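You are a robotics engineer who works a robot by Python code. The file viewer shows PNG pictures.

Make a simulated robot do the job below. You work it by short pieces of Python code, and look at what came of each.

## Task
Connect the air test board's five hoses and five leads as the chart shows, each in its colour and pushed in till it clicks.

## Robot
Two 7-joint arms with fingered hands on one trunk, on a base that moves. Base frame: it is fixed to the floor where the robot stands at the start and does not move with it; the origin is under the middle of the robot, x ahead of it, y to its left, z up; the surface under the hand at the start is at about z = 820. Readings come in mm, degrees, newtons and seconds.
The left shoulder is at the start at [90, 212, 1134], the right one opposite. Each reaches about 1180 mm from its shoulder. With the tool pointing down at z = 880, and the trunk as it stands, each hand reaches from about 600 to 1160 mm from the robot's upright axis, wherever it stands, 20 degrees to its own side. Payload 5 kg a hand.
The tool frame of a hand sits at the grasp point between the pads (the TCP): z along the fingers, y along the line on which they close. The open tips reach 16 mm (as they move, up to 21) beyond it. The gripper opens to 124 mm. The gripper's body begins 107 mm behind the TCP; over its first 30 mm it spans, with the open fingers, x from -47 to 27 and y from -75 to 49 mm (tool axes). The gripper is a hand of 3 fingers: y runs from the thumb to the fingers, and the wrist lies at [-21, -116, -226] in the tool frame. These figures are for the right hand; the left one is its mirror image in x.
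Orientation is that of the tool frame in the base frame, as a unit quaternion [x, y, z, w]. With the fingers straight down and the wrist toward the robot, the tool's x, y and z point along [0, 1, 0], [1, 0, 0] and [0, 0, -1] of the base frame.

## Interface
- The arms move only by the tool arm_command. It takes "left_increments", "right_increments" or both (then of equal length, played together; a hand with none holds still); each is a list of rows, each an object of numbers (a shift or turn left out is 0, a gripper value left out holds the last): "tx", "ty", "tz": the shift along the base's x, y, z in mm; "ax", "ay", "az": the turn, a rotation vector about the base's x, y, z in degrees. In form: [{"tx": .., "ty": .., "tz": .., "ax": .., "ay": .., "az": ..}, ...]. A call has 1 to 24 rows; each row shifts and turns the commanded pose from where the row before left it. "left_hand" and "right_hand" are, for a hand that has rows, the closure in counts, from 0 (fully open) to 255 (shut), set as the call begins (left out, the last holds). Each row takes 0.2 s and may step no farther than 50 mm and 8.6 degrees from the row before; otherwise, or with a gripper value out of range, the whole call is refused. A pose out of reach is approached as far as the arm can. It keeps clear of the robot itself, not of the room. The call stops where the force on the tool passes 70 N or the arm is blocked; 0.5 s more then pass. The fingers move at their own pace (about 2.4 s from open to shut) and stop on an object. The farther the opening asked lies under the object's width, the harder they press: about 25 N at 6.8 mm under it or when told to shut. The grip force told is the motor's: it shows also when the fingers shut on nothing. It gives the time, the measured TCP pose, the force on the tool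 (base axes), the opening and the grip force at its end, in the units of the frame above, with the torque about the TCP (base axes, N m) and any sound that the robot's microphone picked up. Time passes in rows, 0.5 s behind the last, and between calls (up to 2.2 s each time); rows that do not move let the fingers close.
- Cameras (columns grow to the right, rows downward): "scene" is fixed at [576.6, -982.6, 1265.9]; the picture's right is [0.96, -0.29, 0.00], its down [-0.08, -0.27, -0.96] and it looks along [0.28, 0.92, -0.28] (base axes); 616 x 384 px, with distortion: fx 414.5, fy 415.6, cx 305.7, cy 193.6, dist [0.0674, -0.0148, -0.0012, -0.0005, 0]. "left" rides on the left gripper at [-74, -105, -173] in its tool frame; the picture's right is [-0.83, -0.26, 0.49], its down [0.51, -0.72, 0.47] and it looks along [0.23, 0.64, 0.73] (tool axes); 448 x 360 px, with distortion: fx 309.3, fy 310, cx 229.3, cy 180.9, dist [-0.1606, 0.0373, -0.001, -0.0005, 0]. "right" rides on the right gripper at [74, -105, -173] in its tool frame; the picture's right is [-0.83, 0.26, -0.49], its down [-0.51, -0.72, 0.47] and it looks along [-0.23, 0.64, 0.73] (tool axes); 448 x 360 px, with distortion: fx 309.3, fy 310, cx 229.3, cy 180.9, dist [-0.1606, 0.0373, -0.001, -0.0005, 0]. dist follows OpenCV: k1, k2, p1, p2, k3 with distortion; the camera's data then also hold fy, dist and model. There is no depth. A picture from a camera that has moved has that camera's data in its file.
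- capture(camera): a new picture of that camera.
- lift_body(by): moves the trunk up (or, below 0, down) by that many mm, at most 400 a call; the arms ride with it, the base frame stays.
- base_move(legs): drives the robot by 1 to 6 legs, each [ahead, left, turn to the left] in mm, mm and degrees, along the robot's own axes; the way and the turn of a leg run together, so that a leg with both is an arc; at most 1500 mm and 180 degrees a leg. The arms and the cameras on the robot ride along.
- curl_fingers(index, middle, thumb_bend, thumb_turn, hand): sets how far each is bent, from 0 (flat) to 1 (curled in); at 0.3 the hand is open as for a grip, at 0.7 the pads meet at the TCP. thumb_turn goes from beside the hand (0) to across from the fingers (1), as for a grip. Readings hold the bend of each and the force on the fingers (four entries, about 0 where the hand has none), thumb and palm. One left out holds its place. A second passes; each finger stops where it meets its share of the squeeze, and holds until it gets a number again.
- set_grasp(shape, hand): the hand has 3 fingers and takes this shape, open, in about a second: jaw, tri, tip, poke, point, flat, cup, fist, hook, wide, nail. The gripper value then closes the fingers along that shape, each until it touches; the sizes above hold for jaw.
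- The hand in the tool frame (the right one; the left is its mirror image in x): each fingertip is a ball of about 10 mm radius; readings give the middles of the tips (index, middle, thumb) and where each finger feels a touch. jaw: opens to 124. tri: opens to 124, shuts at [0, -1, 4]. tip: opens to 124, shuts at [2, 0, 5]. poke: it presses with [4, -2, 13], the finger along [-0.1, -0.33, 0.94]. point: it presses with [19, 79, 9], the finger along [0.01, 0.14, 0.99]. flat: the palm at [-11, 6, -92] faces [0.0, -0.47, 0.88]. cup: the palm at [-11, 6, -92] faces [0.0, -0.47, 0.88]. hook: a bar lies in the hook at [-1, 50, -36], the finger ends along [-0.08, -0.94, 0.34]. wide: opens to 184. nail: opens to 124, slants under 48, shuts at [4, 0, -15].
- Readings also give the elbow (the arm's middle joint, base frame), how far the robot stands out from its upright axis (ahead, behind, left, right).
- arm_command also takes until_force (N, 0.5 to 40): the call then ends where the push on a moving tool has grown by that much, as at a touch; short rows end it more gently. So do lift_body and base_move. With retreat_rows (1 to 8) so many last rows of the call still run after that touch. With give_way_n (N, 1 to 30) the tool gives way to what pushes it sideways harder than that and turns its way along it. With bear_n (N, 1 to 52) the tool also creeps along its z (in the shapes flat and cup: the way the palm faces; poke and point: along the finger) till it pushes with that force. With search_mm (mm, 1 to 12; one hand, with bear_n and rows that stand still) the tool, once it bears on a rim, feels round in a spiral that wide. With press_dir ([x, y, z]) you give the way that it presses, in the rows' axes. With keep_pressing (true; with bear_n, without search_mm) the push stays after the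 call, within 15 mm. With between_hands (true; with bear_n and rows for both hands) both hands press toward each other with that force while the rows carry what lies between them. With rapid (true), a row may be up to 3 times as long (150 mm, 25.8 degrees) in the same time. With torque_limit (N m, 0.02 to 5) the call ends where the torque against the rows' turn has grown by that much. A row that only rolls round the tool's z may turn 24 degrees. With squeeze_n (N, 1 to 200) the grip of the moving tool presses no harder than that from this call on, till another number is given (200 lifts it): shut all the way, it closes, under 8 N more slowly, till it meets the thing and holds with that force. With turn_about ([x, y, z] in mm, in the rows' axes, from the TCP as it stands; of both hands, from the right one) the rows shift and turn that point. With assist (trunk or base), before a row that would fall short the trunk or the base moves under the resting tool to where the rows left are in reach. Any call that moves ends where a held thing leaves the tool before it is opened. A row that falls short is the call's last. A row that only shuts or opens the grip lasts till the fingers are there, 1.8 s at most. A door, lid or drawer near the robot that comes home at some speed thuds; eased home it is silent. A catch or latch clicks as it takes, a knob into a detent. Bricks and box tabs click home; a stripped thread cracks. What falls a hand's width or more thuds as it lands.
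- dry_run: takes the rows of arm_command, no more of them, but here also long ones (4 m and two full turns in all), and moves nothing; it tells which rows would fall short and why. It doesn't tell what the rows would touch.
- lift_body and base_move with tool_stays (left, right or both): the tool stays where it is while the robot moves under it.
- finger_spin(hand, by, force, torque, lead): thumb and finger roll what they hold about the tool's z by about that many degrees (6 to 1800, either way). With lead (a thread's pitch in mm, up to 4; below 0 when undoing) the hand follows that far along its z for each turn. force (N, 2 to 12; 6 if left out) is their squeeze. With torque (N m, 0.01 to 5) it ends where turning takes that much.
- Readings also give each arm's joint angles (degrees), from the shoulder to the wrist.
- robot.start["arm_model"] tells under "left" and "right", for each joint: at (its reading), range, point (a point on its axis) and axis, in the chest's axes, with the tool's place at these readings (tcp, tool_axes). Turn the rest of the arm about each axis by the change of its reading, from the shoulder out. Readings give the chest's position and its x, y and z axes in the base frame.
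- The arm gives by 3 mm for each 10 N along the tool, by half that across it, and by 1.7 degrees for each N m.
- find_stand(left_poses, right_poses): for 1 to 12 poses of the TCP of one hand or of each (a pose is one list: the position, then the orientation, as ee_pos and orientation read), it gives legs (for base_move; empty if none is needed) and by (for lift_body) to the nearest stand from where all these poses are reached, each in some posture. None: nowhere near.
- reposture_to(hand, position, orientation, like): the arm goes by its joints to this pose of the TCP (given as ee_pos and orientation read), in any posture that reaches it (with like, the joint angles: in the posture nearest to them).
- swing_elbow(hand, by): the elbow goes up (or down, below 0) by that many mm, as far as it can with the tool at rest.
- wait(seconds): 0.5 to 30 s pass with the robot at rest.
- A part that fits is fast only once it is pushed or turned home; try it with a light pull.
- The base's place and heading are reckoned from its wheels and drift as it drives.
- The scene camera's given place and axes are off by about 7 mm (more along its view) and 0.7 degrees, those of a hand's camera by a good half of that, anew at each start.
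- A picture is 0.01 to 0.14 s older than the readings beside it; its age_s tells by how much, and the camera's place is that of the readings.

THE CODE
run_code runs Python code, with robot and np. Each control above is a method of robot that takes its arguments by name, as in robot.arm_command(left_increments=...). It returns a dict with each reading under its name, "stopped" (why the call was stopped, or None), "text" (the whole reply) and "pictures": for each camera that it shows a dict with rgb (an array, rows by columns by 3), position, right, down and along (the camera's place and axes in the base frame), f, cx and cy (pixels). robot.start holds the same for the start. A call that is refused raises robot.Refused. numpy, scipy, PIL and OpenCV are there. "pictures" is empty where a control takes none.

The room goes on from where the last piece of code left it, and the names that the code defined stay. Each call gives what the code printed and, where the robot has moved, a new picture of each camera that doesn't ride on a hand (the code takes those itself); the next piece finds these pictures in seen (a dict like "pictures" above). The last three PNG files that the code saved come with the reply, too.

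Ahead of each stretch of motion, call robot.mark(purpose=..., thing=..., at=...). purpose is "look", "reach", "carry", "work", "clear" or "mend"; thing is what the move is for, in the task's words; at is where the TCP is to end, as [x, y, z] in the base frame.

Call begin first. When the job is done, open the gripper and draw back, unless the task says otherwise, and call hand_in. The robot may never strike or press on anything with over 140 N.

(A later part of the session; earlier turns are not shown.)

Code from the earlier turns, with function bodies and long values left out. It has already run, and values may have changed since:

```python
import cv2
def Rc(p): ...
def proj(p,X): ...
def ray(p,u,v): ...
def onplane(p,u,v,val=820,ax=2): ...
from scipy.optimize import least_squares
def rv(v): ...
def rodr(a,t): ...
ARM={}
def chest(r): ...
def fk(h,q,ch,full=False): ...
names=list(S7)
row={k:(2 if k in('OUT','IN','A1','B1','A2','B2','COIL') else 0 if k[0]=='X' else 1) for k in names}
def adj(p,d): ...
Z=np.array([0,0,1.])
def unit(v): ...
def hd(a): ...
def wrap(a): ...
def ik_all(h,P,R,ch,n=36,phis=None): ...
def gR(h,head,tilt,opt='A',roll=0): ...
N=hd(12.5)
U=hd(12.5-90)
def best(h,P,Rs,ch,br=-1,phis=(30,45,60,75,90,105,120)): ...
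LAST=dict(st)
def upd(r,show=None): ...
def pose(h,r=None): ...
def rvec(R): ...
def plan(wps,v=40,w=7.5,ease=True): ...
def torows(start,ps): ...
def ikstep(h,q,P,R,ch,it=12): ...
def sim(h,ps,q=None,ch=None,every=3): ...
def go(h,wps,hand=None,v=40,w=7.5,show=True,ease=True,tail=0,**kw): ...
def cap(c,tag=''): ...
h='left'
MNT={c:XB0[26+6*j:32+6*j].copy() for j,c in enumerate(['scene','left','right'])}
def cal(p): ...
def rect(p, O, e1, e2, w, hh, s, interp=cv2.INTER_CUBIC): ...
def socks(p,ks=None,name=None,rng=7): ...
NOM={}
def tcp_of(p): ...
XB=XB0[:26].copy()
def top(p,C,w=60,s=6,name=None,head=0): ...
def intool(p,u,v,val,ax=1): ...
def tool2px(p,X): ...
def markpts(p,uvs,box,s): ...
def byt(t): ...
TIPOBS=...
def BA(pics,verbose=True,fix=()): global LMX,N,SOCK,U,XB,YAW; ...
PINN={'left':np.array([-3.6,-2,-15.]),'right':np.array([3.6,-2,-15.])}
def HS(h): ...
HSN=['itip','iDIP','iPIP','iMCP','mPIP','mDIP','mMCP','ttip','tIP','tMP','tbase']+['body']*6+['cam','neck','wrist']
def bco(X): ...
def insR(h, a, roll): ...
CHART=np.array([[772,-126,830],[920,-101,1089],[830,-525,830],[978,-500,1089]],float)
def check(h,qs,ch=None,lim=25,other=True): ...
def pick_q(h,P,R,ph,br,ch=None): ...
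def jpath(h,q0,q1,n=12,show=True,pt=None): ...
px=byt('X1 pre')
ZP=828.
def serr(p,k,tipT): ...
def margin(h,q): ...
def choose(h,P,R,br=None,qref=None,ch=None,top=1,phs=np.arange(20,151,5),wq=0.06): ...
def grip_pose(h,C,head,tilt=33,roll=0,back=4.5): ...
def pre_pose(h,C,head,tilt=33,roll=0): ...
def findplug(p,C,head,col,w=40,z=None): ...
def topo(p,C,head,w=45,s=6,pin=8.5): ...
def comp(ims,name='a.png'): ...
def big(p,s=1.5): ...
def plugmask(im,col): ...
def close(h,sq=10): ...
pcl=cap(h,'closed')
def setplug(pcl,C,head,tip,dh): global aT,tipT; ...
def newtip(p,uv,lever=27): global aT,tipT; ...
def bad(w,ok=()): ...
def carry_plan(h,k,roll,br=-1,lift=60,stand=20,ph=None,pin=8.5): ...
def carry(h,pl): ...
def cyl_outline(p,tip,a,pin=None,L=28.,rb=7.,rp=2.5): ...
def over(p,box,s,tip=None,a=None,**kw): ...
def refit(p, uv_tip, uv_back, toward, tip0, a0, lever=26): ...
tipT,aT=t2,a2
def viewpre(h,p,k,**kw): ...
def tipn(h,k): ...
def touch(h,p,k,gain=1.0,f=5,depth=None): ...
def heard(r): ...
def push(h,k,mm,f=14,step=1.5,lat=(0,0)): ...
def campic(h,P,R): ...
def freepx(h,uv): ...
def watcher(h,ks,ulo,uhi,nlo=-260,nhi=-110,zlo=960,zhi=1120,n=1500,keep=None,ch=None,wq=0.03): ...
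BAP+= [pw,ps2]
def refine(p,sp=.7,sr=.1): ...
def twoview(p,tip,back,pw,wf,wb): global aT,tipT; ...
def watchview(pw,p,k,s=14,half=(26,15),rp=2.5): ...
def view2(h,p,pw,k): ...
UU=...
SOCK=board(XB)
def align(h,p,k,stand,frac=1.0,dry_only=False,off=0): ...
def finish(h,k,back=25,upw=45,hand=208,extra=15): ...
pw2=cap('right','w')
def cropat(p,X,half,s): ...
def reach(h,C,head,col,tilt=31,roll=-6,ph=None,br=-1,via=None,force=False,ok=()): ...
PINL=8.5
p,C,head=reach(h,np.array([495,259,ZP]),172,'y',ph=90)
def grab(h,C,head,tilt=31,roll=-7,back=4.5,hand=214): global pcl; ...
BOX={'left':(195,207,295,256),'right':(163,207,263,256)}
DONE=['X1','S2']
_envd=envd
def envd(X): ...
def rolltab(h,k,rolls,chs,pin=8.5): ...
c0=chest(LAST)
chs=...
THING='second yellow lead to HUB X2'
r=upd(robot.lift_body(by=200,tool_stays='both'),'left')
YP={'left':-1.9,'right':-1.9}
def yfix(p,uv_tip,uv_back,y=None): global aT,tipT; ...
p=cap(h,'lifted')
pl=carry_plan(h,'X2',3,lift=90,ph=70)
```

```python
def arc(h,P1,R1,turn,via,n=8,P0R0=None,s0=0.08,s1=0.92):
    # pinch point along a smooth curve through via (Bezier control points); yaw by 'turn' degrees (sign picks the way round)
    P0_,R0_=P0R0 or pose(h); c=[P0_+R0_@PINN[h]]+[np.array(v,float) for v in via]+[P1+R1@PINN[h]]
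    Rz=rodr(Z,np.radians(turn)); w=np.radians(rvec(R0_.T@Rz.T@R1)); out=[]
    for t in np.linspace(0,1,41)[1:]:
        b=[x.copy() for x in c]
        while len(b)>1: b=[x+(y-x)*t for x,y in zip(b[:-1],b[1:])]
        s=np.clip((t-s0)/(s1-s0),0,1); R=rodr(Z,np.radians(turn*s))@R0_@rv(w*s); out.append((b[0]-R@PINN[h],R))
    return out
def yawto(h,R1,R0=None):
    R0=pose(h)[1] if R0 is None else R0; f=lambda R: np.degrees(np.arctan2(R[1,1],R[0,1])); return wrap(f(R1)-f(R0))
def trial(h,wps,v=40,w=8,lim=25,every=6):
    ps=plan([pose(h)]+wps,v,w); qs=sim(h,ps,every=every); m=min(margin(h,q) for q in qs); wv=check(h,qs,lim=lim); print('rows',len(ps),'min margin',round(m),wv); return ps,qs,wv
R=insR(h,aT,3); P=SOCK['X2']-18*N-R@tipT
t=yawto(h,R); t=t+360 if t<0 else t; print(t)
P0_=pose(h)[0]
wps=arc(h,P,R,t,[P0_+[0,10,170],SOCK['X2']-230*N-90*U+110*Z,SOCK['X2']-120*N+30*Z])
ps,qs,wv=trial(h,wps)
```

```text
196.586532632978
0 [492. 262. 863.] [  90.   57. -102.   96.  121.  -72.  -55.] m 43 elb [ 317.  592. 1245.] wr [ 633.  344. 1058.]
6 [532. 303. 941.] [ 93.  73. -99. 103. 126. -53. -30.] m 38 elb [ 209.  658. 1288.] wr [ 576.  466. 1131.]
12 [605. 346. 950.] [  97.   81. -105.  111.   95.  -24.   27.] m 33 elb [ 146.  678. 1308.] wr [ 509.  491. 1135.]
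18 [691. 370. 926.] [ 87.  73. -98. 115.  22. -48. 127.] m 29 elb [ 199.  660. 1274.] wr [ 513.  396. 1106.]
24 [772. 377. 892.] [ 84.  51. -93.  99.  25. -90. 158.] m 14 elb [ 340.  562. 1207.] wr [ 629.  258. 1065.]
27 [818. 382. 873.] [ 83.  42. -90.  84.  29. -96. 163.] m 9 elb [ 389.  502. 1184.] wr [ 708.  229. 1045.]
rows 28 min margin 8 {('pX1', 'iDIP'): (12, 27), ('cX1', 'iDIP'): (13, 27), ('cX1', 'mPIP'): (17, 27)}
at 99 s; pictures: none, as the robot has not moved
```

```python
def runps(h,ps,hand=None,tail=2,show=True,**kw):
    rows=torows(pose(h),ps)+[{'tx':0.}]*tail; n=int(np.ceil(len(rows)/24)); m=int(np.ceil(len(rows)/n)) if len(ps)>24 else 24
    if len(ps)<=24: rows=rows[:24]
    for i in range(0,len(rows),m):
        a={h+'_increments':rows[i:i+m]}
        if hand is not None and i==0: a[h+'_hand']=int(hand)
        r=upd(robot.arm_command(**a,**kw),h if show and (i+m>=len(rows)) else None)
        if r['stopped']: upd(r,h); break
    return r
def look(h,k,watch=True):
    global p,pw2
    p=cap(h,k+' pre'); so=socks(p,[n for n in names if n not in DONE and abs(UU[n]-UU[k])<130 and row[n]>=row[k] and row[n]<=row[k]+1],rng=4); refine(p); print('socks',list(so),p['dd'].round(1))
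    o='right' if h=='left' else 'left'
    box=(198,205,308,255) if h=='left' else (150,205,260,255)
    a=over(p,box,8,rp=2.5 if PINL<10 else 3.5); u,v=proj(cal(p),[SOCK[k]])[0]; cv2.drawMarker(a,(int((u-box[0]+.5)*8),int((v-box[1]+.5)*8)),(0,255,0),cv2.MARKER_CROSS,12,1)
    ims=[big(p,1.1),a]
    if watch:
        pw2=cap(o,'w'); so=socks(pw2,[n for n in names if n not in DONE and n!=k],rng=4); refine(pw2); b=watchview(pw2,p,k,s=11,half=(28,16))
        W_=max(a.shape[1],b.shape[1]); ims=[np.vstack([big(p,1),big(pw2,1)]),np.vstack([np.pad(x,((0,0),(0,W_-x.shape[1]),(0,0))) for x in(a,b)])]
    comp(ims); P,R=tcp_of(p); print('err u,n,z',serr(p,k,tipT).round(1),'axis',((R@aT)@np.c_[U,N,Z]).round(2),'tip px',tool2px(p,tipT).round(1))
robot.mark(purpose='carry',thing=THING,at=list(map(float,P+27*N)))
r=runps(h,ps); look(h,'X2')
```

```text
t 104.5 stop stopped in row 6 (left hand): the held thing left the tool; the commanded pose is now the measured one P [694.1, 374.3, 927.9] F [0.5, 0.3, 1.3] M [-0.06, -0.02, 0.01] open 0.0 grip 18.1
   q [84.6, 72.6, -95.2, 113.9, 22.4, -49.2, 127.2] elb [200.0, 659.6, 1270.4] tips [[-6.1, 8.1, -13.8], [12.0, -4.0, -56.8], [-2.5, -9.4, -15.7]] ff [0.1, 0.1, 0.0, 0.1, 0.1, 0.1]
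    ["left joints allow a turn about the tool's z of: [360.0, -90.0]", 'stopped in row 6 (left hand): the held thing left the tool; the commanded pose is now the measured one']
t 104.5 stop stopped in row 6 (left hand): the held thing left the tool; the commanded pose is now the measured one P [694.1, 374.3, 927.9] F [0.5, 0.3, 1.3] M [-0.06, -0.02, 0.01] open 0.0 grip 18.1
   q [84.6, 72.6, -95.2, 113.9, 22.4, -49.2, 127.2] elb [200.0, 659.6, 1270.4] tips [[-6.1, 8.1, -13.8], [12.0, -4.0, -56.8], [-2.5, -9.4, -15.7]] ff [0.1, 0.1, 0.0, 0.1, 0.1, 0.1]
    ["left joints allow a turn about the tool's z of: [360.0, -90.0]", 'stopped in row 6 (left hand): the held thing left the tool; the commanded pose is now the measured one']
socks ['PF', 'X2', 'X3', 'X4'] [-0.2 -0.8 -0.5 -0.1 -0.   0. ]
err u,n,z [  -3.4 -152.5   52.5] axis [ 0.86  0.52 -0.01] tip px [[262.1 228.8]]
at 105 s; pictures: scene, a.png
```

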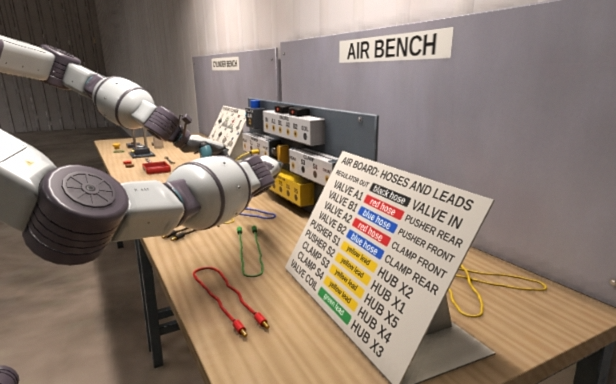

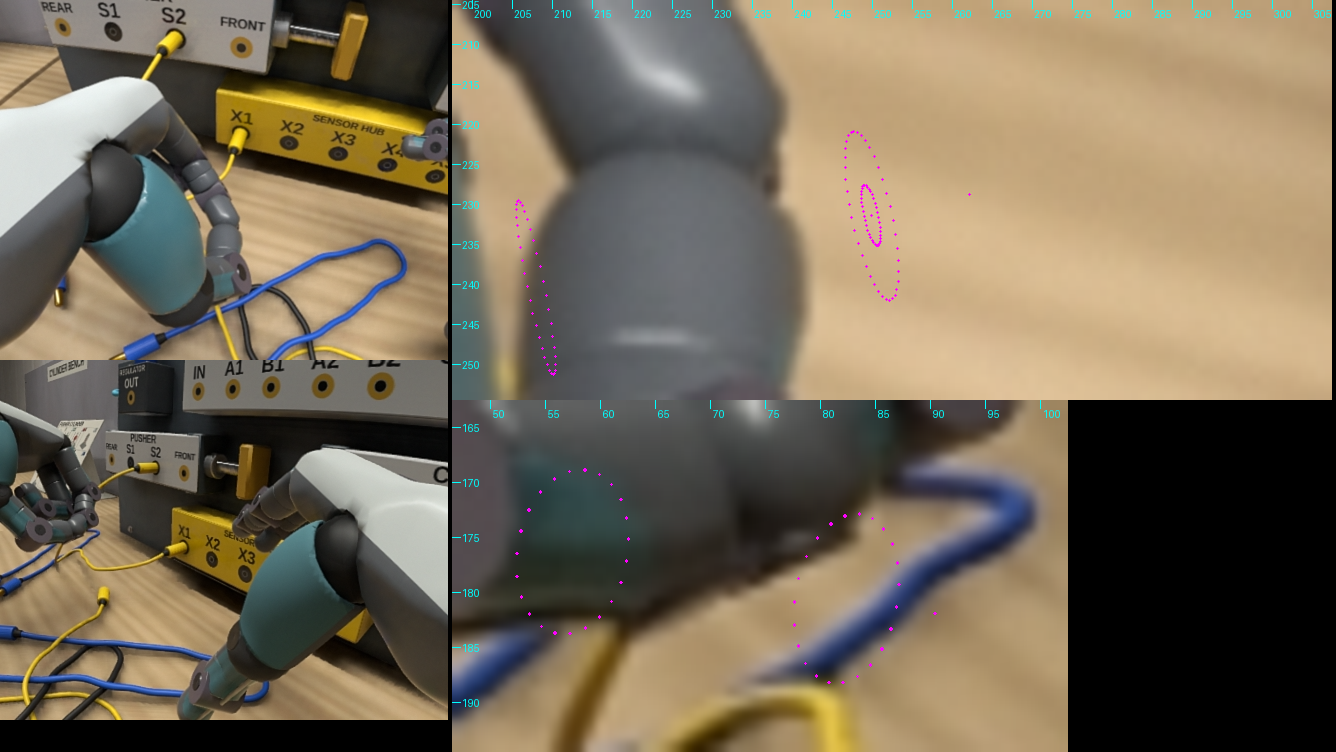

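```python
def bmap(p,u0,u1,n0,n1,s=1.5,z=None,grid=50):
    O=SOCK['X3']*[1,1,0]+(u0+u1)/2*U+(n0+n1)/2*N+(z or ZP)*Z
    im=np.ascontiguousarray(rect(cal(p),O,U,N,(u1-u0)/2,(n1-n0)/2,s))
    for u in range(int(np.ceil(u0/grid))*grid,int(u1),grid):
        cv2.putText(im,str(u),(int((u-u0)*s)-10,12),0,.38,(0,255,255),1)
        for n in range(int(np.ceil(n0/grid))*grid,int(n1),grid): cv2.circle(im,(int((u-u0)*s),int((n1-n)*s)),1,(0,255,255),-1)
    for n in range(int(np.ceil(n0/grid))*grid,int(n1),grid): cv2.putText(im,str(n),(0,int((n1-n)*s)+4),0,.38,(0,255,255),1)
    return im
def bp(u,n,z=None): return SOCK['X3']*[1,1,0]+u*U+n*N+(ZP if z is None else z)*Z
sc=cap('scene')
comp([bmap(q,-300,150,-420,0,1.15) for q in(p,pw2,sc)])
Cx=onplane(cal(pw2),104,236,ZP); print(Cx,bco(Cx)); f=findplug(pw2,Cx,55,'y'); print(f)
top(pw2,Cx,w=45,s=5,head=55,name='b.png')
```

```text
[733.68941871 447.33545166 828.        ] [[-140.00513915 -106.7271359   828.        ]]
(array([734.80508698, 456.15001632, 828.        ]), np.float64(74.42399993229378), np.float64(38.87238377426154), np.float64(16.83762337907457))
at 107 s; pictures: a.png, b.png
```

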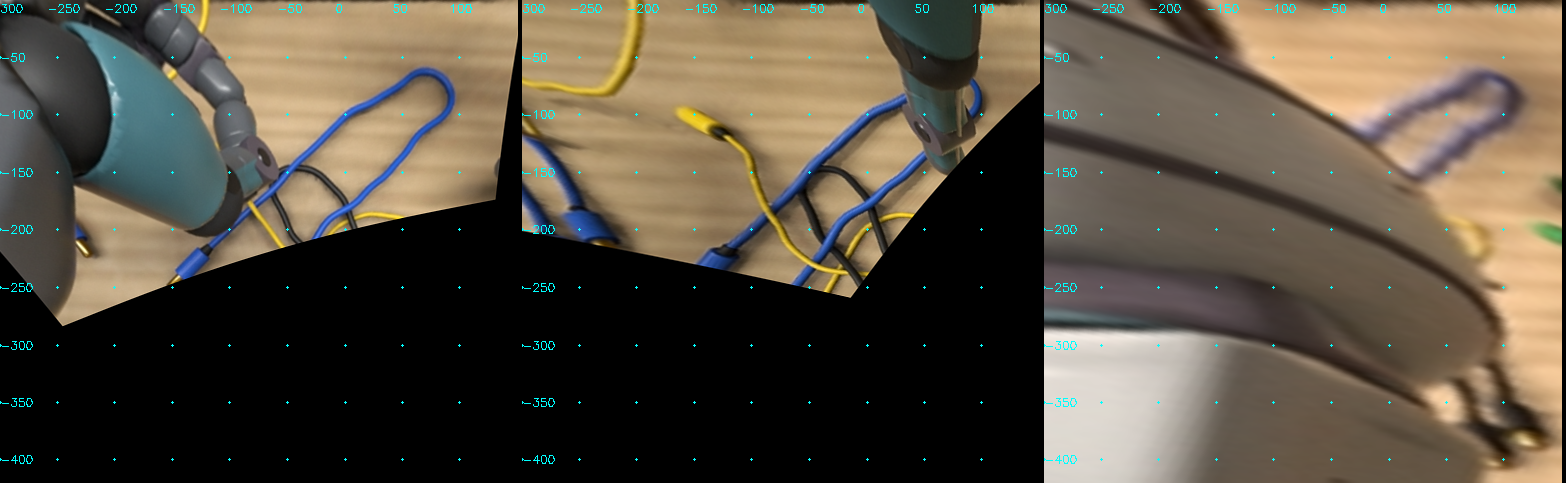

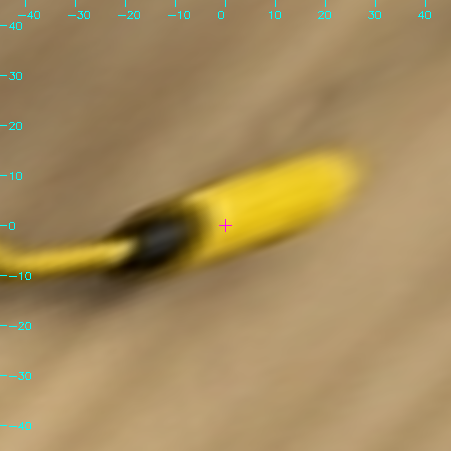

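```python
C=np.array([735,453,ZP]); head=73
for hh in('left','right'):
  for dh in(0,-15):
    for tilt in (27,):
        G,Rg=grip_pose(hh,C,head+dh,tilt,-3 if hh=='left' else 3)
        print(hh,dh,tilt,[(s[0],s[1].round().astype(int).tolist(),round(s[2])) for s in ik_all(hh,G,Rg,chest(LAST),phis=np.arange(-20,141,20)) if s[1][1]<110])
R=gR(h,12.7,27,'A',3); P=SOCK['X2']-15*N-R@PINN[h]
print([(s[0],s[1].round().astype(int).tolist(),round(s[2])) for s in ik_all(h,P,R,chest(LAST),phis=np.arange(-20,141,20)) if s[1][1]<110])
```

```text
left 0 27 [(np.int64(-20), [57, -5, 23, 59, -59, -110, 146], 5), (np.int64(-20), [57, -5, 23, 59, 121, 110, -34], 5), (np.int64(80), [76, 34, -75, 59, 51, -113, -164], 2), (np.int64(80), [76, 34, -75, 59, -129, 113, 16], 2), (np.int64(100), [87, 34, -99, 59, 70, -105, -159], 10), (np.int64(100), [87, 34, -99, 59, -110, 105, 21], 10), (np.int64(120), [97, 31, -122, 59, 88, -95, -157], 15), (np.int64(120), [97, 31, -122, 59, -92, 95, 23], 20), (np.int64(140), [105, 25, -144, 59, 105, -84, -158], 3), (np.int64(140), [105, 25, -144, 59, -75, 84, 22], 3)]
left -15 27 [(np.int64(-20), [51, -7, 22, 69, -61, -102, 131], 13), (np.int64(-20), [51, -7, 22, 69, 119, 102, -49], 13), (np.int64(0), [49, 4, 5, 69, -43, -111, 138], 4), (np.int64(0), [49, 4, 5, 69, 137, 111, -42], 4), (np.int64(80), [73, 38, -74, 69, -136, 111, 6], 4), (np.int64(100), [87, 39, -99, 69, 62, -102, -166], 6), (np.int64(100), [87, 39, -99, 69, -118, 102, 14], 13), (np.int64(120), [99, 35, -124, 69, 79, -91, -162], 10), (np.int64(120), [99, 35, -124, 69, -101, 91, 18], 23), (np.int64(140), [108, 27, -145, 69, 95, -79, -162], 2), (np.int64(140), [108, 27, -145, 69, -85, 79, 18], 2)]
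right 0 27 [(np.int64(40), [64, -21, -67, 47, 3, -60, 98], 2), (np.int64(60), [72, -19, -83, 47, 16, -58, 107], 4), (np.int64(60), [72, -19, -83, 47, -164, 58, -73], 0), (np.int64(80), [80, -19, -99, 47, 30, -55, 117], 4), (np.int64(80), [80, -19, -99, 47, -150, 55, -63], 4), (np.int64(100), [88, -21, -114, 47, 43, -50, 125], 2), (np.int64(100), [88, -21, -114, 47, -137, 50, -55], 2)]
right -15 27 []
[(np.int64(-20), [50, -10, 18, 75, -59, -79, 95], 13), (np.int64(-20), [50, -10, 18, 75, 121, 79, -85], 13), (np.int64(0), [48, 1, 2, 75, -44, -88, 103], 24), (np.int64(0), [48, 1, 2, 75, 136, 88, -77], 24), (np.int64(20), [50, 13, -15, 75, -28, -96, 113], 19), (np.int64(20), [50, 13, -15, 75, 152, 96, -67], 12), (np.int64(40), [55, 23, -32, 75, -11, -100, 125], 15), (np.int64(60), [64, 32, -53, 75, 7, -100, 137], 15), (np.int64(80), [76, 37, -76, 75, 25, -97, 150], 18), (np.int64(80), [76, 37, -76, 75, -155, 97, -30], 9), (np.int64(100), [91, 37, -102, 75, 41, -90, 160], 12), (np.int64(100), [91, 37, -102, 75, -139, 90, -20], 25), (np.int64(120), [104, 33, -125, 75, 56, -81, 169], 3), (np.int64(120), [104, 33, -125, 75, -124, 81, -11], 22), (np.int64(140), [113, 24, -146, 75, -110, 70, -6], 1)]
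at 107 s; pictures: none, as the robot has not moved
```

```python
P,R=pre_pose(h,C,head,27,-3)
for ph in(105,115):
    q1=pick_q(h,P,R,ph,1); print(q1.round(),round(margin(h,q1))); print(check(h,jpath(h,LAST['left_joint angles'],q1),lim=30))
```

```text
[  95.   35. -107.   68. -101.  106.   28.] 9
pinch path [[689, 374, 943], [726, 328, 958], [745, 280, 966], [748, 237, 963], [741, 203, 950], [726, 184, 926], [711, 180, 896], [697, 194, 865], [689, 224, 840], [689, 267, 825], [695, 316, 827], [707, 366, 847], [721, 409, 886]]
{('otherarm', 'itip'): (-3, 5), ('otherarm', 'iDIP'): (-13, 5), ('otherarm', 'iPIP'): (-10, 5), ('otherarm', 'mPIP'): (-10, 5), ('otherarm', 'ttip'): (3, 5), ('otherarm', 'tIP'): (18, 5), ('otherarm', 'iMCP'): (28, 5), ('otherarm', 'mDIP'): (13, 6), ('otherarm', 'mMCP'): (23, 6), ('table', 'itip'): (-10, 9), ('table', 'iDIP'): (-10, 9), ('table', 'iPIP'): (5, 9), ('table', 'mPIP'): (2, 10), ('table', 'ttip'): (-2, 9), ('table', 'tIP'): (11, 9), ('table', 'mDIP'): (25, 10), ('otherarm', 'wrist'): (22, 12)}
[ 101.   33. -119.   68.  -92.  100.   28.] 15
pinch path [[689, 374, 943], [723, 327, 952], [741, 280, 955], [744, 237, 949], [736, 203, 934], [722, 182, 910], [705, 178, 882], [690, 190, 853], [681, 220, 829], [680, 262, 816], [688, 312, 820], [702, 363, 843], [721, 409, 886]]
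{('otherarm', 'itip'): (-4, 4), ('otherarm', 'iDIP'): (-5, 5), ('otherarm', 'iPIP'): (-4, 5), ('otherarm', 'mPIP'): (-18, 5), ('otherarm', 'ttip'): (5, 4), ('otherarm', 'mDIP'): (8, 5), ('otherarm', 'tIP'): (26, 5), ('otherarm', 'iMCP'): (21, 5), ('otherarm', 'mMCP'): (20, 5), ('otherarm', 'body'): (24, 6), ('table', 'itip'): (-18, 9), ('table', 'iDIP'): (-18, 9), ('table', 'ttip'): (-11, 9), ('table', 'tIP'): (1, 9), ('table', 'iPIP'): (-2, 9), ('table', 'mPIP'): (-4, 10), ('table', 'mDIP'): (18, 9), ('otherarm', 'wrist'): (22, 12)}
at 107 s; pictures: none, as the robot has not moved
```

```python
THING='second yellow lead (dropped plug)'
hh_=45
P,R=pre_pose(h,C,hh_,27,-3); P=P+8*hd(hh_)
for ph in(30,45,60):
    q=pick_q(h,P,R,ph,-1); G,Rg=grip_pose(h,C,hh_,27,-3); qg=pick_q(h,G,Rg,ph,-1)
    print(ph,q if q is None else (q.round(),round(margin(h,q))),qg if qg is None else (qg.round(),round(margin(h,qg)),check(h,[qg],lim=20)))
q1=pick_q(h,P,R,50,-1)
if q1 is not None: print(check(h,jpath(h,LAST['left_joint angles'],q1),lim=30))
```

```text
30 None (array([  46.,   21.,  -19.,   77.,  -14., -114.,  144.]), 1, {('table', 'itip'): (0, 0), ('table', 'iDIP'): (5, 0), ('table', 'mPIP'): (8, 0), ('table', 'ttip'): (1, 0), ('table', 'tIP'): (7, 0), ('cX1', 'tIP'): (17, 0)})
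45 None None
60 None (array([  57.,   36.,  -48.,   77.,   17., -114.,  165.]), 1, {('table', 'itip'): (0, 0), ('table', 'iDIP'): (5, 0), ('table', 'mPIP'): (8, 0), ('table', 'ttip'): (1, 0), ('table', 'tIP'): (7, 0), ('cX1', 'tIP'): (17, 0)})
at 107 s; pictures: none, as the robot has not moved
```

```python
def mkch2(u,dist,head,c=None):
    b=bp(u,-dist,0); Rz=rodr(Z,np.radians(head))
    return (b+Rz@np.array([21,1.6,1340.1]),Rz@rodr(np.array([0,1.,0]),np.radians(16.3)))
def bm(h,P,R,ch,br=-1):
    s=[s for s in ik_all(h,P,R,ch,phis=np.arange(20,121,20)) if np.sign(s[1][5])==br and s[1][1]<110 and s[3][2]>980]
    return max([x[2] for x in s]) if s else -1
def pk(h,C,head,tilt=27): return grip_pose(h,np.array([C[0],C[1],ZP]),head,tilt,-5 if h=='left' else 5)
def ins(h,k,roll,tilt=27):
    R=gR(h,YAW,tilt,'A',roll); return SOCK[k]-15*N-R@PINN[h],R
T=[('drop',pk('right',(735,453),73)),('X2',ins('right','X2',15)),('Y2a',pk('right',(496,302),174)),('S1',ins('right','S1',0)),('Ga',pk('right',(743,135),84)),('X3',ins('right','X3',15)),('X5',ins('right','X5',15)),('B2a',pk('right',(614,412),147)),('PF',ins('right','PF',15)),('RL',pk('right',(420,640),100)),('PR',ins('right','PR',0)),('A1',ins('right','A1',0))]
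for u in(-550,-420,-300):
  for dist,hdg in((880,12.7),(820,12.7),(820,-10)):
    ch=mkch2(u,dist,hdg); print(u,dist,hdg,' '.join(f"{n}:{bm('right',*t,ch):.0f}" for n,t in T))
```

```text
-550 880 12.7 drop:57 X2:41 Y2a:39 S1:18 Ga:49 X3:47 X5:55 B2a:47 PF:34 RL:19 PR:15 A1:34
-550 820 12.7 drop:48 X2:38 Y2a:40 S1:13 Ga:60 X3:43 X5:52 B2a:48 PF:30 RL:13 PR:9 A1:31
-550 820 -10 drop:61 X2:43 Y2a:38 S1:20 Ga:43 X3:48 X5:48 B2a:47 PF:35 RL:22 PR:17 A1:36
-420 880 12.7 drop:50 X2:30 Y2a:44 S1:12 Ga:70 X3:35 X5:45 B2a:56 PF:27 RL:19 PR:10 A1:26
-420 820 12.7 drop:41 X2:26 Y2a:46 S1:6 Ga:61 X3:31 X5:41 B2a:51 PF:23 RL:13 PR:4 A1:22
-420 820 -10 drop:54 X2:32 Y2a:42 S1:15 Ga:68 X3:36 X5:46 B2a:56 PF:29 RL:22 PR:13 A1:27
-300 880 12.7 drop:48 X2:24 Y2a:46 S1:9 Ga:56 X3:27 X5:34 B2a:55 PF:19 RL:24 PR:8 A1:19
-300 820 12.7 drop:39 X2:20 Y2a:38 S1:3 Ga:48 X3:23 X5:30 B2a:46 PF:14 RL:18 PR:2 A1:14
-300 820 -10 drop:47 X2:27 Y2a:45 S1:12 Ga:60 X3:29 X5:36 B2a:52 PF:22 RL:26 PR:7 A1:21
at 107 s; pictures: none, as the robot has not moved
```

```python
P0_,R0_=pose('left'); Pp=np.array([470,520,1130.])
ps,qs,wv=trial('left',[(P0_+[-30,0,70],R0_),(Pp,R0_)],every=20)
b=bp(-430,-885,0); print(b); ch0=chest(LAST); dxy=b-np.array([-2,-1.6,0])
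qr=np.array(LAST['right_joint angles']); PR_,RR_=pose('right')
for t in np.linspace(0,1,6):
    ch=(ch0[0]+t*dxy,ch0[1]); qr=ikstep('right',qr,PR_,RR_,ch,30)
    print(round(t,1),'L',check('left',[qs[-1]],ch,lim=60,other=False),'R',qr.round(),check('right',[qr],ch,lim=45,other=False))
```

```text
0 [686. 374. 948.] [ 86.  74. -95. 116.  24. -50. 126.] m 28 elb [ 187.  662. 1279.] wr [ 506.  395. 1127.]
9 [ 470.  520. 1130.] [ 92. 115. -85. 135.  57. -42.  92.] m 9 elb [-130.  660. 1380.] wr [ 291.  541. 1309.]
rows 10 min margin 9 {}
[-89.30217426 559.09639393   0.        ]
0.0 L {} R [ 67.  15. -66.  71. 106. -24. -27.] {}
0.2 L {} R [ 64.  23. -59.  72. 113. -32. -35.] {}
0.4 L {} R [ 62.  29. -53.  70. 119. -41. -43.] {}
0.6 L {} R [ 62.  33. -47.  64. 124. -50. -50.] {}
0.8 L {} R [ 65.  34. -44.  52. 128. -62. -58.] {}
1.0 L {} R [ 73.  32. -43.  27. 129. -77. -68.] {}
at 107 s; pictures: none, as the robot has not moved
```

```python
robot.mark(purpose='clear',thing='left hand away from the board',at=[560,520,1150])
r=go('left',[(P0_+[-30,0,70],R0_),(np.array([560,520,1150.]),R0_)],hand=208,show=True)
robot.mark(purpose='mend',thing=THING,at=[735,453,820])
r=upd(robot.base_move(legs=[[-87,560,0]],tool_stays='right'),'right'); print(r['robot x, y, heading'],r['chest position'],r['left_ee_pos'],r['left_joint angles'])
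r=upd(robot.set_grasp(shape='nail',hand='right'),'right')
pr=cap('right','after drive'); so=socks(pr,[k for k in names if k not in DONE],name='b.png',rng=9); print(list(so))
pl_=cap('left','after drive'); comp([big(pr,1.4),big(pl_,1.4)])
```

```text
t 110.0 stop None P [562.2, 518.4, 1147.3] F [0.9, -0.4, 0.9] M [-0.01, 0.0, 0.0] open 22.6 grip 0.1
   q [95.0, 103.4, -81.7, 127.1, 59.0, -48.3, 92.0] elb [-35.8, 686.8, 1356.3] tips [[-4.6, 22.0, -14.6], [13.0, -4.8, -56.6], [-2.6, -22.3, -16.2]] ff [0.0, 0.1, 0.1, 0.0, 0.0, 0.0]
    ["left joints allow a turn about the tool's z of: [30.0, -100.0]"]
t 121.7 stop None P [778.9, 231.5, 922.0] F [0.8, -0.7, -0.2] M [0.01, 0.01, -0.02] open 123.8 grip 0.1
   q [72.4, 31.5, -40.7, 27.8, 127.3, -77.5, -67.9] elb [319.2, 116.7, 1128.3] tips [[9.5, 71.2, 4.4], [-16.3, 72.0, 5.4], [-0.3, -72.0, 1.9]] ff [0.1, 0.1, 0.0, 0.1, 0.0, 0.1]
[-87.1, 553.5, 0.1] [-68.4, 555.1, 1344.6] [474.4, 1075.2, 1147.0] [94.7, 103.1, -82.1, 127.0, 58.6, -48.2, 92.3]
t 122.6 stop None P [778.5, 231.0, 922.2] F [0.3, -1.0, 0.4] M [-0.01, 0.0, 0.02] open 119.1 grip 0.1
   q [72.4, 31.6, -40.7, 27.8, 127.3, -77.4, -67.9] elb [315.9, 115.4, 1130.5] tips [[0.7, 66.9, 4.5], [-13.2, -4.3, -50.4], [-0.3, -72.0, 1.9]] ff [0.1, 0.0, 0.0, 0.0, 0.1, 0.0]
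['OUT', 'IN', 'A1', 'B1', 'A2', 'B2', 'PR', 'S1', 'PF', 'X2', 'X3']
at 123 s; pictures: scene, b.png, a.png
```

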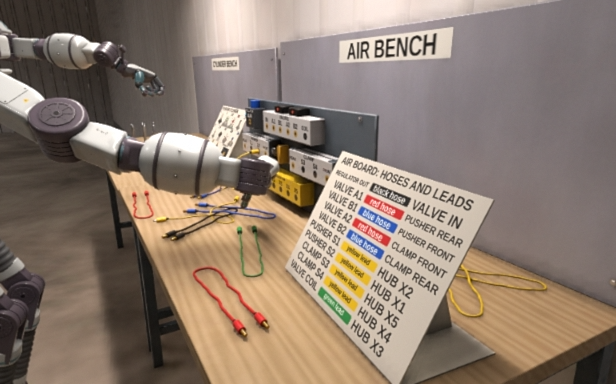

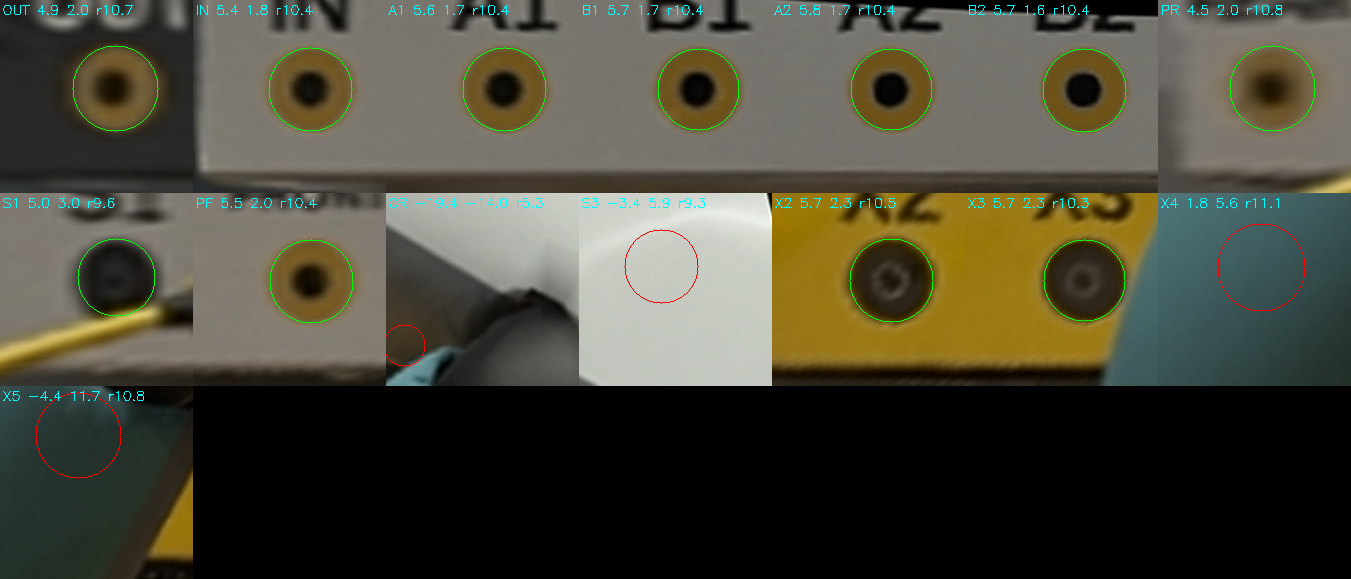

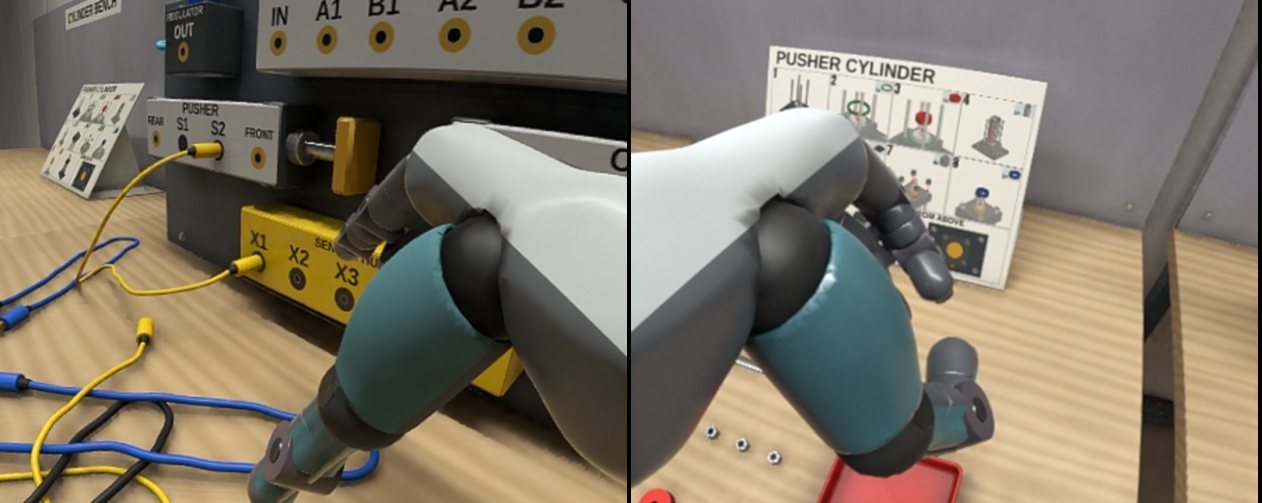

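```python
CHB=bco(CHART); EP={0:np.array([XB[0],XB[1],XB[2],XB[3]])}; CUR=0
def socks_of(e):
    u=hd(e[2]-90); return {k:np.array([e[0],e[1],e[3]+100*row[k]])+u*UU[k] for k in names}
def setep(i):
    global CUR,SOCK,N,U,YAW,CHART
    CUR=i; e=EP[i]; SOCK=socks_of(e); YAW=e[2]; N=hd(YAW); U=hd(YAW-90); CHART=np.array([bp(*b) for b in CHB])
def toCur(p):
    i=0 if p['cam']=='scene' else p.get('ep',0)
    if i==CUR: return p
    a,b=EP[i],EP[CUR]; Rz=rodr(Z,np.radians(b[2]-a[2])); q=dict(p)
    q['position']=Rz@(np.array(p['position'])-[a[0],a[1],a[3]])+[b[0],b[1],b[3]]
    for k in('right','down','along'): q[k]=Rz@np.array(p[k])
    return q
def cal(p): return adj(toCur(p),MNT[p['cam']]+p.get('dd',0))
def tcp_raw(p):
    t,Rm=NOM[p['cam']]; R=Rc(p).T@Rm.T; return np.array(p['position'])-R@t,R
def tcp_of(p): return tcp_raw(toCur(p))
def intool(p,u,v,val,ax=1):
    P,R=tcp_of(p); pc=adj(toCur(p),MNT[p['cam']]); o=R.T@(pc['position']-P); d=R.T@ray(pc,u,v); return o+d*(val-o[ax])/d[ax]
def tool2px(p,X):
    P,R=tcp_of(p); return proj(adj(toCur(p),MNT[p['cam']]),P+np.atleast_2d(X)@R.T)
def tcpc(p):
    # tool pose with the picture's own correction
    P,R=tcp_of(p); a=adj(toCur(p),MNT[p['cam']]); b=cal(p); M=Rc(b).T@Rc(a); return b['position']+M@(P-a['position']),M@R
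def serr(p,k,tipT):
    P,R=tcpc(p); pc=cal(p); S=SOCK[k].copy()
    if k in p.get('so',{}):
        d=ray(pc,*p['so'][k]); S=pc['position']+d*((S-pc['position'])@d)
    return (P+R@tipT-S)@np.c_[U,N,Z]
_cap=cap
def cap(c,tag=''):
    p=_cap(c,tag); p['ep']=CUR; return p
def BA2(pics,free=('scene','left','right'),verbose=True):
    cams=['scene','left','right']; eps=sorted({0 if q['cam']=='scene' else q.get('ep',0) for q in pics}); ne=len(eps); npic=len(pics); o1=4*ne; o2=o1+18
    x0=np.r_[np.concatenate([EP[e] for e in eps]),np.concatenate([MNT[c] for c in cams]),np.zeros(6*npic)]
    tw=[(q,tcp_raw(q)[0]+tcp_raw(q)[1]@X,uv) for q,X,uv in TIPOBS]
    def res(x):
        S={e:socks_of(x[4*i:4*i+4]) for i,e in enumerate(eps)}; r=[]
        for i,q in enumerate(pics):
            j=cams.index(q['cam']); dd=x[o2+6*i:o2+6+6*i]; pc=adj(q,x[o1+6*j:o1+6+6*j]+dd); so=q['so']; e=0 if j==0 else q.get('ep',0)
            r.append(((proj(pc,[S[e][k] for k in so])-np.array(list(so.values())))/q.get('sig',0.2)).ravel())
            r.append(dd/np.array([.5,.5,.5,.08,.08,.08])*(10 if j==0 else 1))
        for j,c in enumerate(cams):
            m=x[o1+6*j:o1+6+6*j]; r.append(m/np.array([4,4,7,.4,.4,.4])/(1 if j==0 else .55))
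            if c not in free: r.append((m-MNT[c])*100)
        for q,X,uv in tw:
            j=cams.index(q['cam']); r.append((proj(adj(q,x[o1+6*j:o1+6+6*j]),X)[0]-uv)/2.0)
        for i,e in enumerate(eps): r.append([(x[4*i+3]-882.05)/.7,(x[4*i+2]-EP[0][2])/1.5])
        return np.concatenate(r)
    s=least_squares(res,x0,loss='soft_l1',f_scale=2,x_scale='jac',max_nfev=15); x=s.x
    for i,e in enumerate(eps): EP[e]=x[4*i:4*i+4].copy()
    for j,c in enumerate(cams): MNT[c]=x[o1+6*j:o1+6+6*j].copy()
    setep(CUR); sd=np.sqrt(np.diag(np.linalg.inv(s.jac.T@s.jac)))
    if verbose: print('cost',round(s.cost,1),len(s.fun),{e:EP[e].round(2).tolist() for e in eps},'sd',sd[o1-4:o1].round(2)); print(x[o1+6:o2].reshape(2,6).round(2),sd[o1+12:o2].round(2))
def newep():
    i=max(EP)+1; EP[i]=EP[CUR].copy(); setep(i); return i
newep(); pr['ep']=1; pr['so'].pop('S1'); BAP.append(pr); BA2(BAP,free=('right',))
h='right'; Cd=bp(-145,-105); head=73
P,R=pre_pose(h,Cd,head,27,3); q1=choose(h,P,R,-1,wq=.03,top=2); print(check(h,jpath(h,LAST['right_joint angles'],q1),lim=30))
```

```text
cost 30.3 286 {0: [868.9, 334.0, 12.66, 881.77], 1: [870.44, 328.61, 12.86, 882.8]} sd [0.86 0.89 0.14 0.6 ]
[[-2.96  3.62  5.99  0.31  0.24 -0.15]
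 [ 1.22  2.52 -4.4  -0.06 -0.04  0.4 ]] [0.71 0.59 0.59 0.07 0.09 0.07]
  ph 20 [ 40.  15. -13.  92.  21. -71.  41.] m 38 clear 109 elb [177. 230. 929.]
  ph 25 [ 41.  18. -17.  92.  23. -69.  45.] m 41 clear 115 elb [180. 205. 939.]
pinch path [[776, 219, 934], [761, 259, 908], [746, 294, 887], [734, 325, 868], [723, 352, 853], [716, 374, 842], [711, 392, 835], [710, 407, 832], [710, 416, 833], [713, 421, 839], [716, 421, 849], [720, 415, 865], [722, 402, 886]]
{('table', 'itip'): (0, 7), ('table', 'mPIP'): (1, 7), ('table', 'ttip'): (3, 7), ('table', 'tIP'): (11, 7), ('table', 'iDIP'): (1, 7), ('table', 'mDIP'): (18, 7), ('cX1', 'iPIP'): (-6, 9), ('table', 'iPIP'): (18, 7), ('cX1', 'mPIP'): (17, 10), ('cX1', 'iMCP'): (18, 8), ('cX1', 'iDIP'): (11, 11), ('pX1', 'iPIP'): (26, 10)}
at 123 s; pictures: none, as the robot has not moved
```

```python
P0_,R0_=pose(h); t=yawto(h,R); print(t)
wps=arc(h,P,R,t,[P0_-60*N+30*Z-40*U,P-25*N+45*Z+30*U])
ps,qs,wv=trial(h,wps,v=35,w=7.5,every=4)
```

```text
-57.03992690529081
0 [764. 241. 926.] [ 68.  35. -40.  40. 128. -73. -63.] m 36 elb [ 287.   86. 1110.] wr [ 714.   10. 1020.]
4 [726. 308. 917.] [ 63.  52. -58.  82. 102. -29.  -7.] m 62 elb [ 198.  -16. 1135.] wr [ 608.  136. 1063.]
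8 [719. 381. 888.] [ 68.  48. -69.  93.  43. -42.  72.] m 51 elb [ 234.   10. 1138.] wr [ 580.  279. 1075.]
10 [724. 405. 871.] [ 68.  44. -68.  92.  38. -50.  81.] m 52 elb [ 251.   37. 1120.] wr [ 588.  320. 1068.]
rows 11 min margin 36 {}
at 123 s; pictures: none, as the robot has not moved
```

```python
robot.mark(purpose='reach',thing=THING,at=list(map(float,grip_pose(h,Cd,head,27,3)[0])))
r=runps(h,ps,hand=208,tail=3)
p=cap(h,'pre'); so=socks(p,[k for k in names if k not in DONE],rng=5); print(list(so))
f=findplug(p,Cd,head,'y'); print(f); C,head=f[0],f[1]
comp([big(p,1.3),topo(p,C,head,w=58,s=4),markpts(p,tool2px(p,p['tips']),(190,175,270,295),4)])
```

```text
t 125.6 stop None P [722.6, 406.5, 869.9] F [0.1, -1.2, -0.1] M [-0.01, 0.02, -0.02] open 22.6 grip 0.1
   q [61.9, 41.7, -58.9, 92.1, 37.2, -52.8, 75.7] elb [235.9, 47.5, 1086.0] tips [[5.8, 21.1, -15.7], [-12.6, -3.6, -56.8], [3.1, -21.8, -15.6]] ff [0.1, 0.1, 0.0, 0.0, 0.0, 0.1]
    ["right joints allow a turn about the tool's z of: [140.0, -30.0]"]
['X2', 'X5']
(array([735.22360592, 444.39490472, 828.        ]), np.float64(74.10516304793526), np.float64(31.18935807100349), np.float64(17.31128827212229))
at 126 s; pictures: scene, a.png
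```

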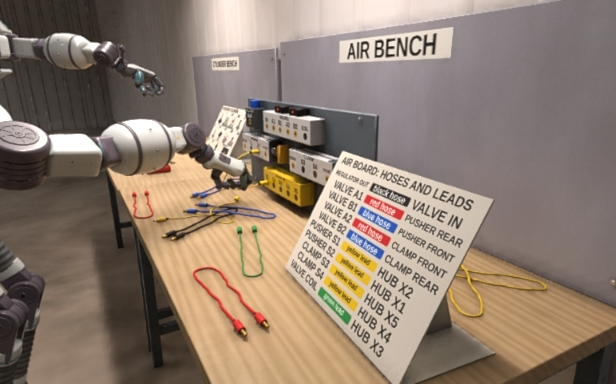

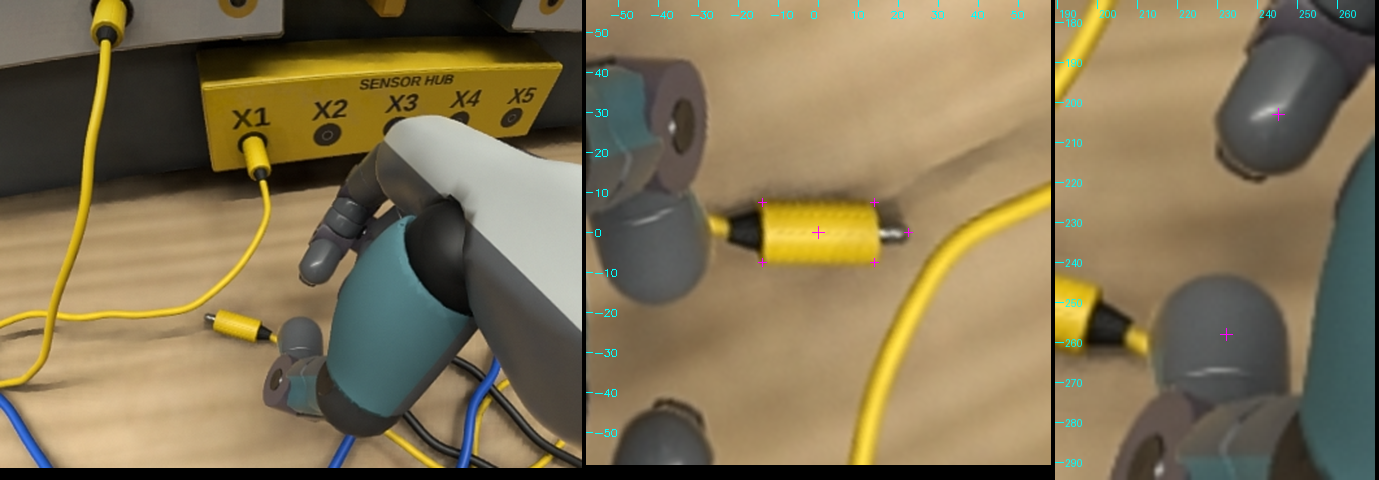

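```python
TIPOBS+=[(p,p['tips'][0],(242,204.7)),(p,p['tips'][2],(230.5,260.6))]*2
BAP.append(p); BA2(BAP,free=('right',)); print((tool2px(p,p['tips'])).round(1))
f=findplug(p,C,head,'y'); print(f); C,head=f[0],f[1]
BOX['right']=(170,207,270,256)
p=grab(h,C,head,27,3,back=6.5,hand=210)
```

```text
cost 34.2 304 {0: [869.05, 333.98, 12.67, 881.8], 1: [871.47, 329.32, 12.95, 883.03]} sd [0.65 0.64 0.12 0.57]
[[-2.96  3.62  5.99  0.31  0.24 -0.15]
 [ 2.23  2.02 -3.81 -0.07  0.01  0.43]] [0.55 0.48 0.53 0.07 0.08 0.06]
[[244.2 204. ]
 [298.2 223.2]
 [231.  259.3]]
(array([735.86448962, 443.47589204, 828.        ]), np.float64(74.20564367727091), np.float64(31.243170397453518), np.float64(17.212635840390675))
t 128.0 stop None P [737.5, 438.3, 816.0] F [-0.4, -0.3, 1.9] M [-0.01, -0.04, 0.05] open 23.0 grip 0.0
   q [60.0, 35.9, -60.1, 85.4, 31.4, -49.6, 78.1] elb [247.3, 86.6, 1060.2] tips [[5.8, 21.1, -15.7], [-12.6, -3.6, -56.8], [3.0, -20.7, -16.6]] ff [1.7, 0.0, 0.0, 0.0, 0.1, 0.1]
    ["right joints allow a turn about the tool's z of: [150.0, -40.0]"]
   above aim [ 1.4 -2.   0.1]
t 130.5 stop None P [736.5, 437.8, 814.3] F [0.6, 0.4, 4.0] M [-0.05, -0.05, 0.01] open 10.1 grip 11.8
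   q [59.9, 35.9, -60.0, 85.3, 31.2, -49.4, 78.1] elb [244.1, 90.6, 1059.5] tips [[5.6, 12.9, -14.6], [-13.3, -2.6, -70.0], [3.6, -16.0, -16.8]] ff [12.4, 0.0, 0.0, 0.0, 10.1, 0.0]
    ["right joints allow a turn about the tool's z of: [150.0, -40.0]"]
t 131.8 stop None P [736.0, 439.5, 839.0] F [0.1, 0.4, -0.1] M [0.01, -0.01, -0.05] open 8.0 grip 11.1
   q [60.8, 36.5, -59.2, 87.5, 32.3, -52.0, 77.9] elb [250.7, 85.2, 1066.8] tips [[6.2, 12.6, -13.8], [-13.0, -2.7, -71.6], [1.9, -15.6, -15.9]] ff [9.4, 0.0, 0.0, 0.0, 9.8, 0.0]
    ["right joints allow a turn about the tool's z of: [150.0, -40.0]"]
at 132 s; pictures: scene, a.png
```

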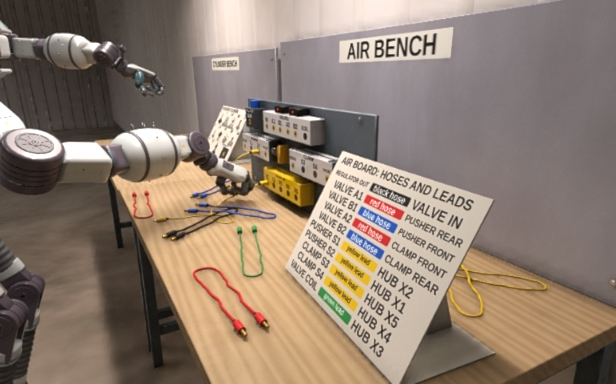

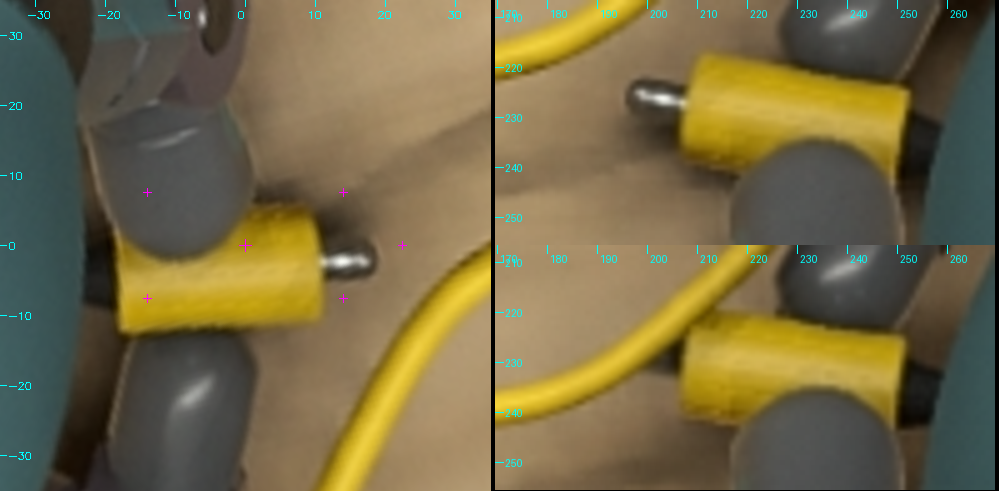

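```python
setplug(pcl,C,head,(18.8,-2.3),2.5); yfix(p,(196,229.5),(250.5,236))
THING='second yellow lead to HUB X2'
rolltab(h,'X2',[10,20],[chest(LAST)])
R=insR(h,aT,17); P=SOCK['X2']-15*N-R@tipT; t=yawto(h,R); P0_,R0_=pose(h); c0=P0_+R0_@PINN[h]
wps=arc(h,P,R,t,[c0-55*hd(head),bp(-55,-135,875),bp(-55,-85,886)],s0=.15,s1=.85)
ps,qs,wv=trial(h,wps,v=22,w=6,every=4,lim=15)
```

```text
tipT [28.2 -3.2 -0.3] aT [ 0.886 -0.083  0.455] px [[196.1 224.5]]
tipT [24.9 -1.9  7.7] aT [0.73  0.    0.684] tilt 43.1 len 39.3
X2 roll 10 {'pX1': (5, 'tIP'), 'cX1': (9, 'tIP')} 41@40 21@120 |
X2 roll 20 {'pX1': (11, 'tIP')} 42@40 26@110 |
0 [733. 428. 839.] [ 60.  38. -59.  88.  33. -52.  78.] m 56 elb [ 244.   77. 1069.] wr [ 594.  346. 1036.]
4 [735. 386. 849.] [ 56.  39. -53.  91.  27. -58.  95.] m 53 elb [ 222.   67. 1057.] wr [ 580.  327. 1043.]
8 [757. 371. 862.] [ 54.  34. -48.  91.  17. -68. 115.] m 47 elb [ 223.   96. 1032.] wr [ 587.  349. 1049.]
12 [795. 371. 870.] [ 54.  26. -44.  85.   7. -76. 134.] m 38 elb [ 244.  155. 1010.] wr [ 615.  394. 1048.]
14 [821. 376. 872.] [ 56.  24. -44.  80.   6. -75. 134.] m 38 elb [ 262.  175. 1016.] wr [ 641.  403. 1049.]
rows 15 min margin 37 {('cX1', 'iDIP'): (2, 0), ('cX1', 'iPIP'): (11, 0)}
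at 132 s; pictures: none, as the robot has not moved
```

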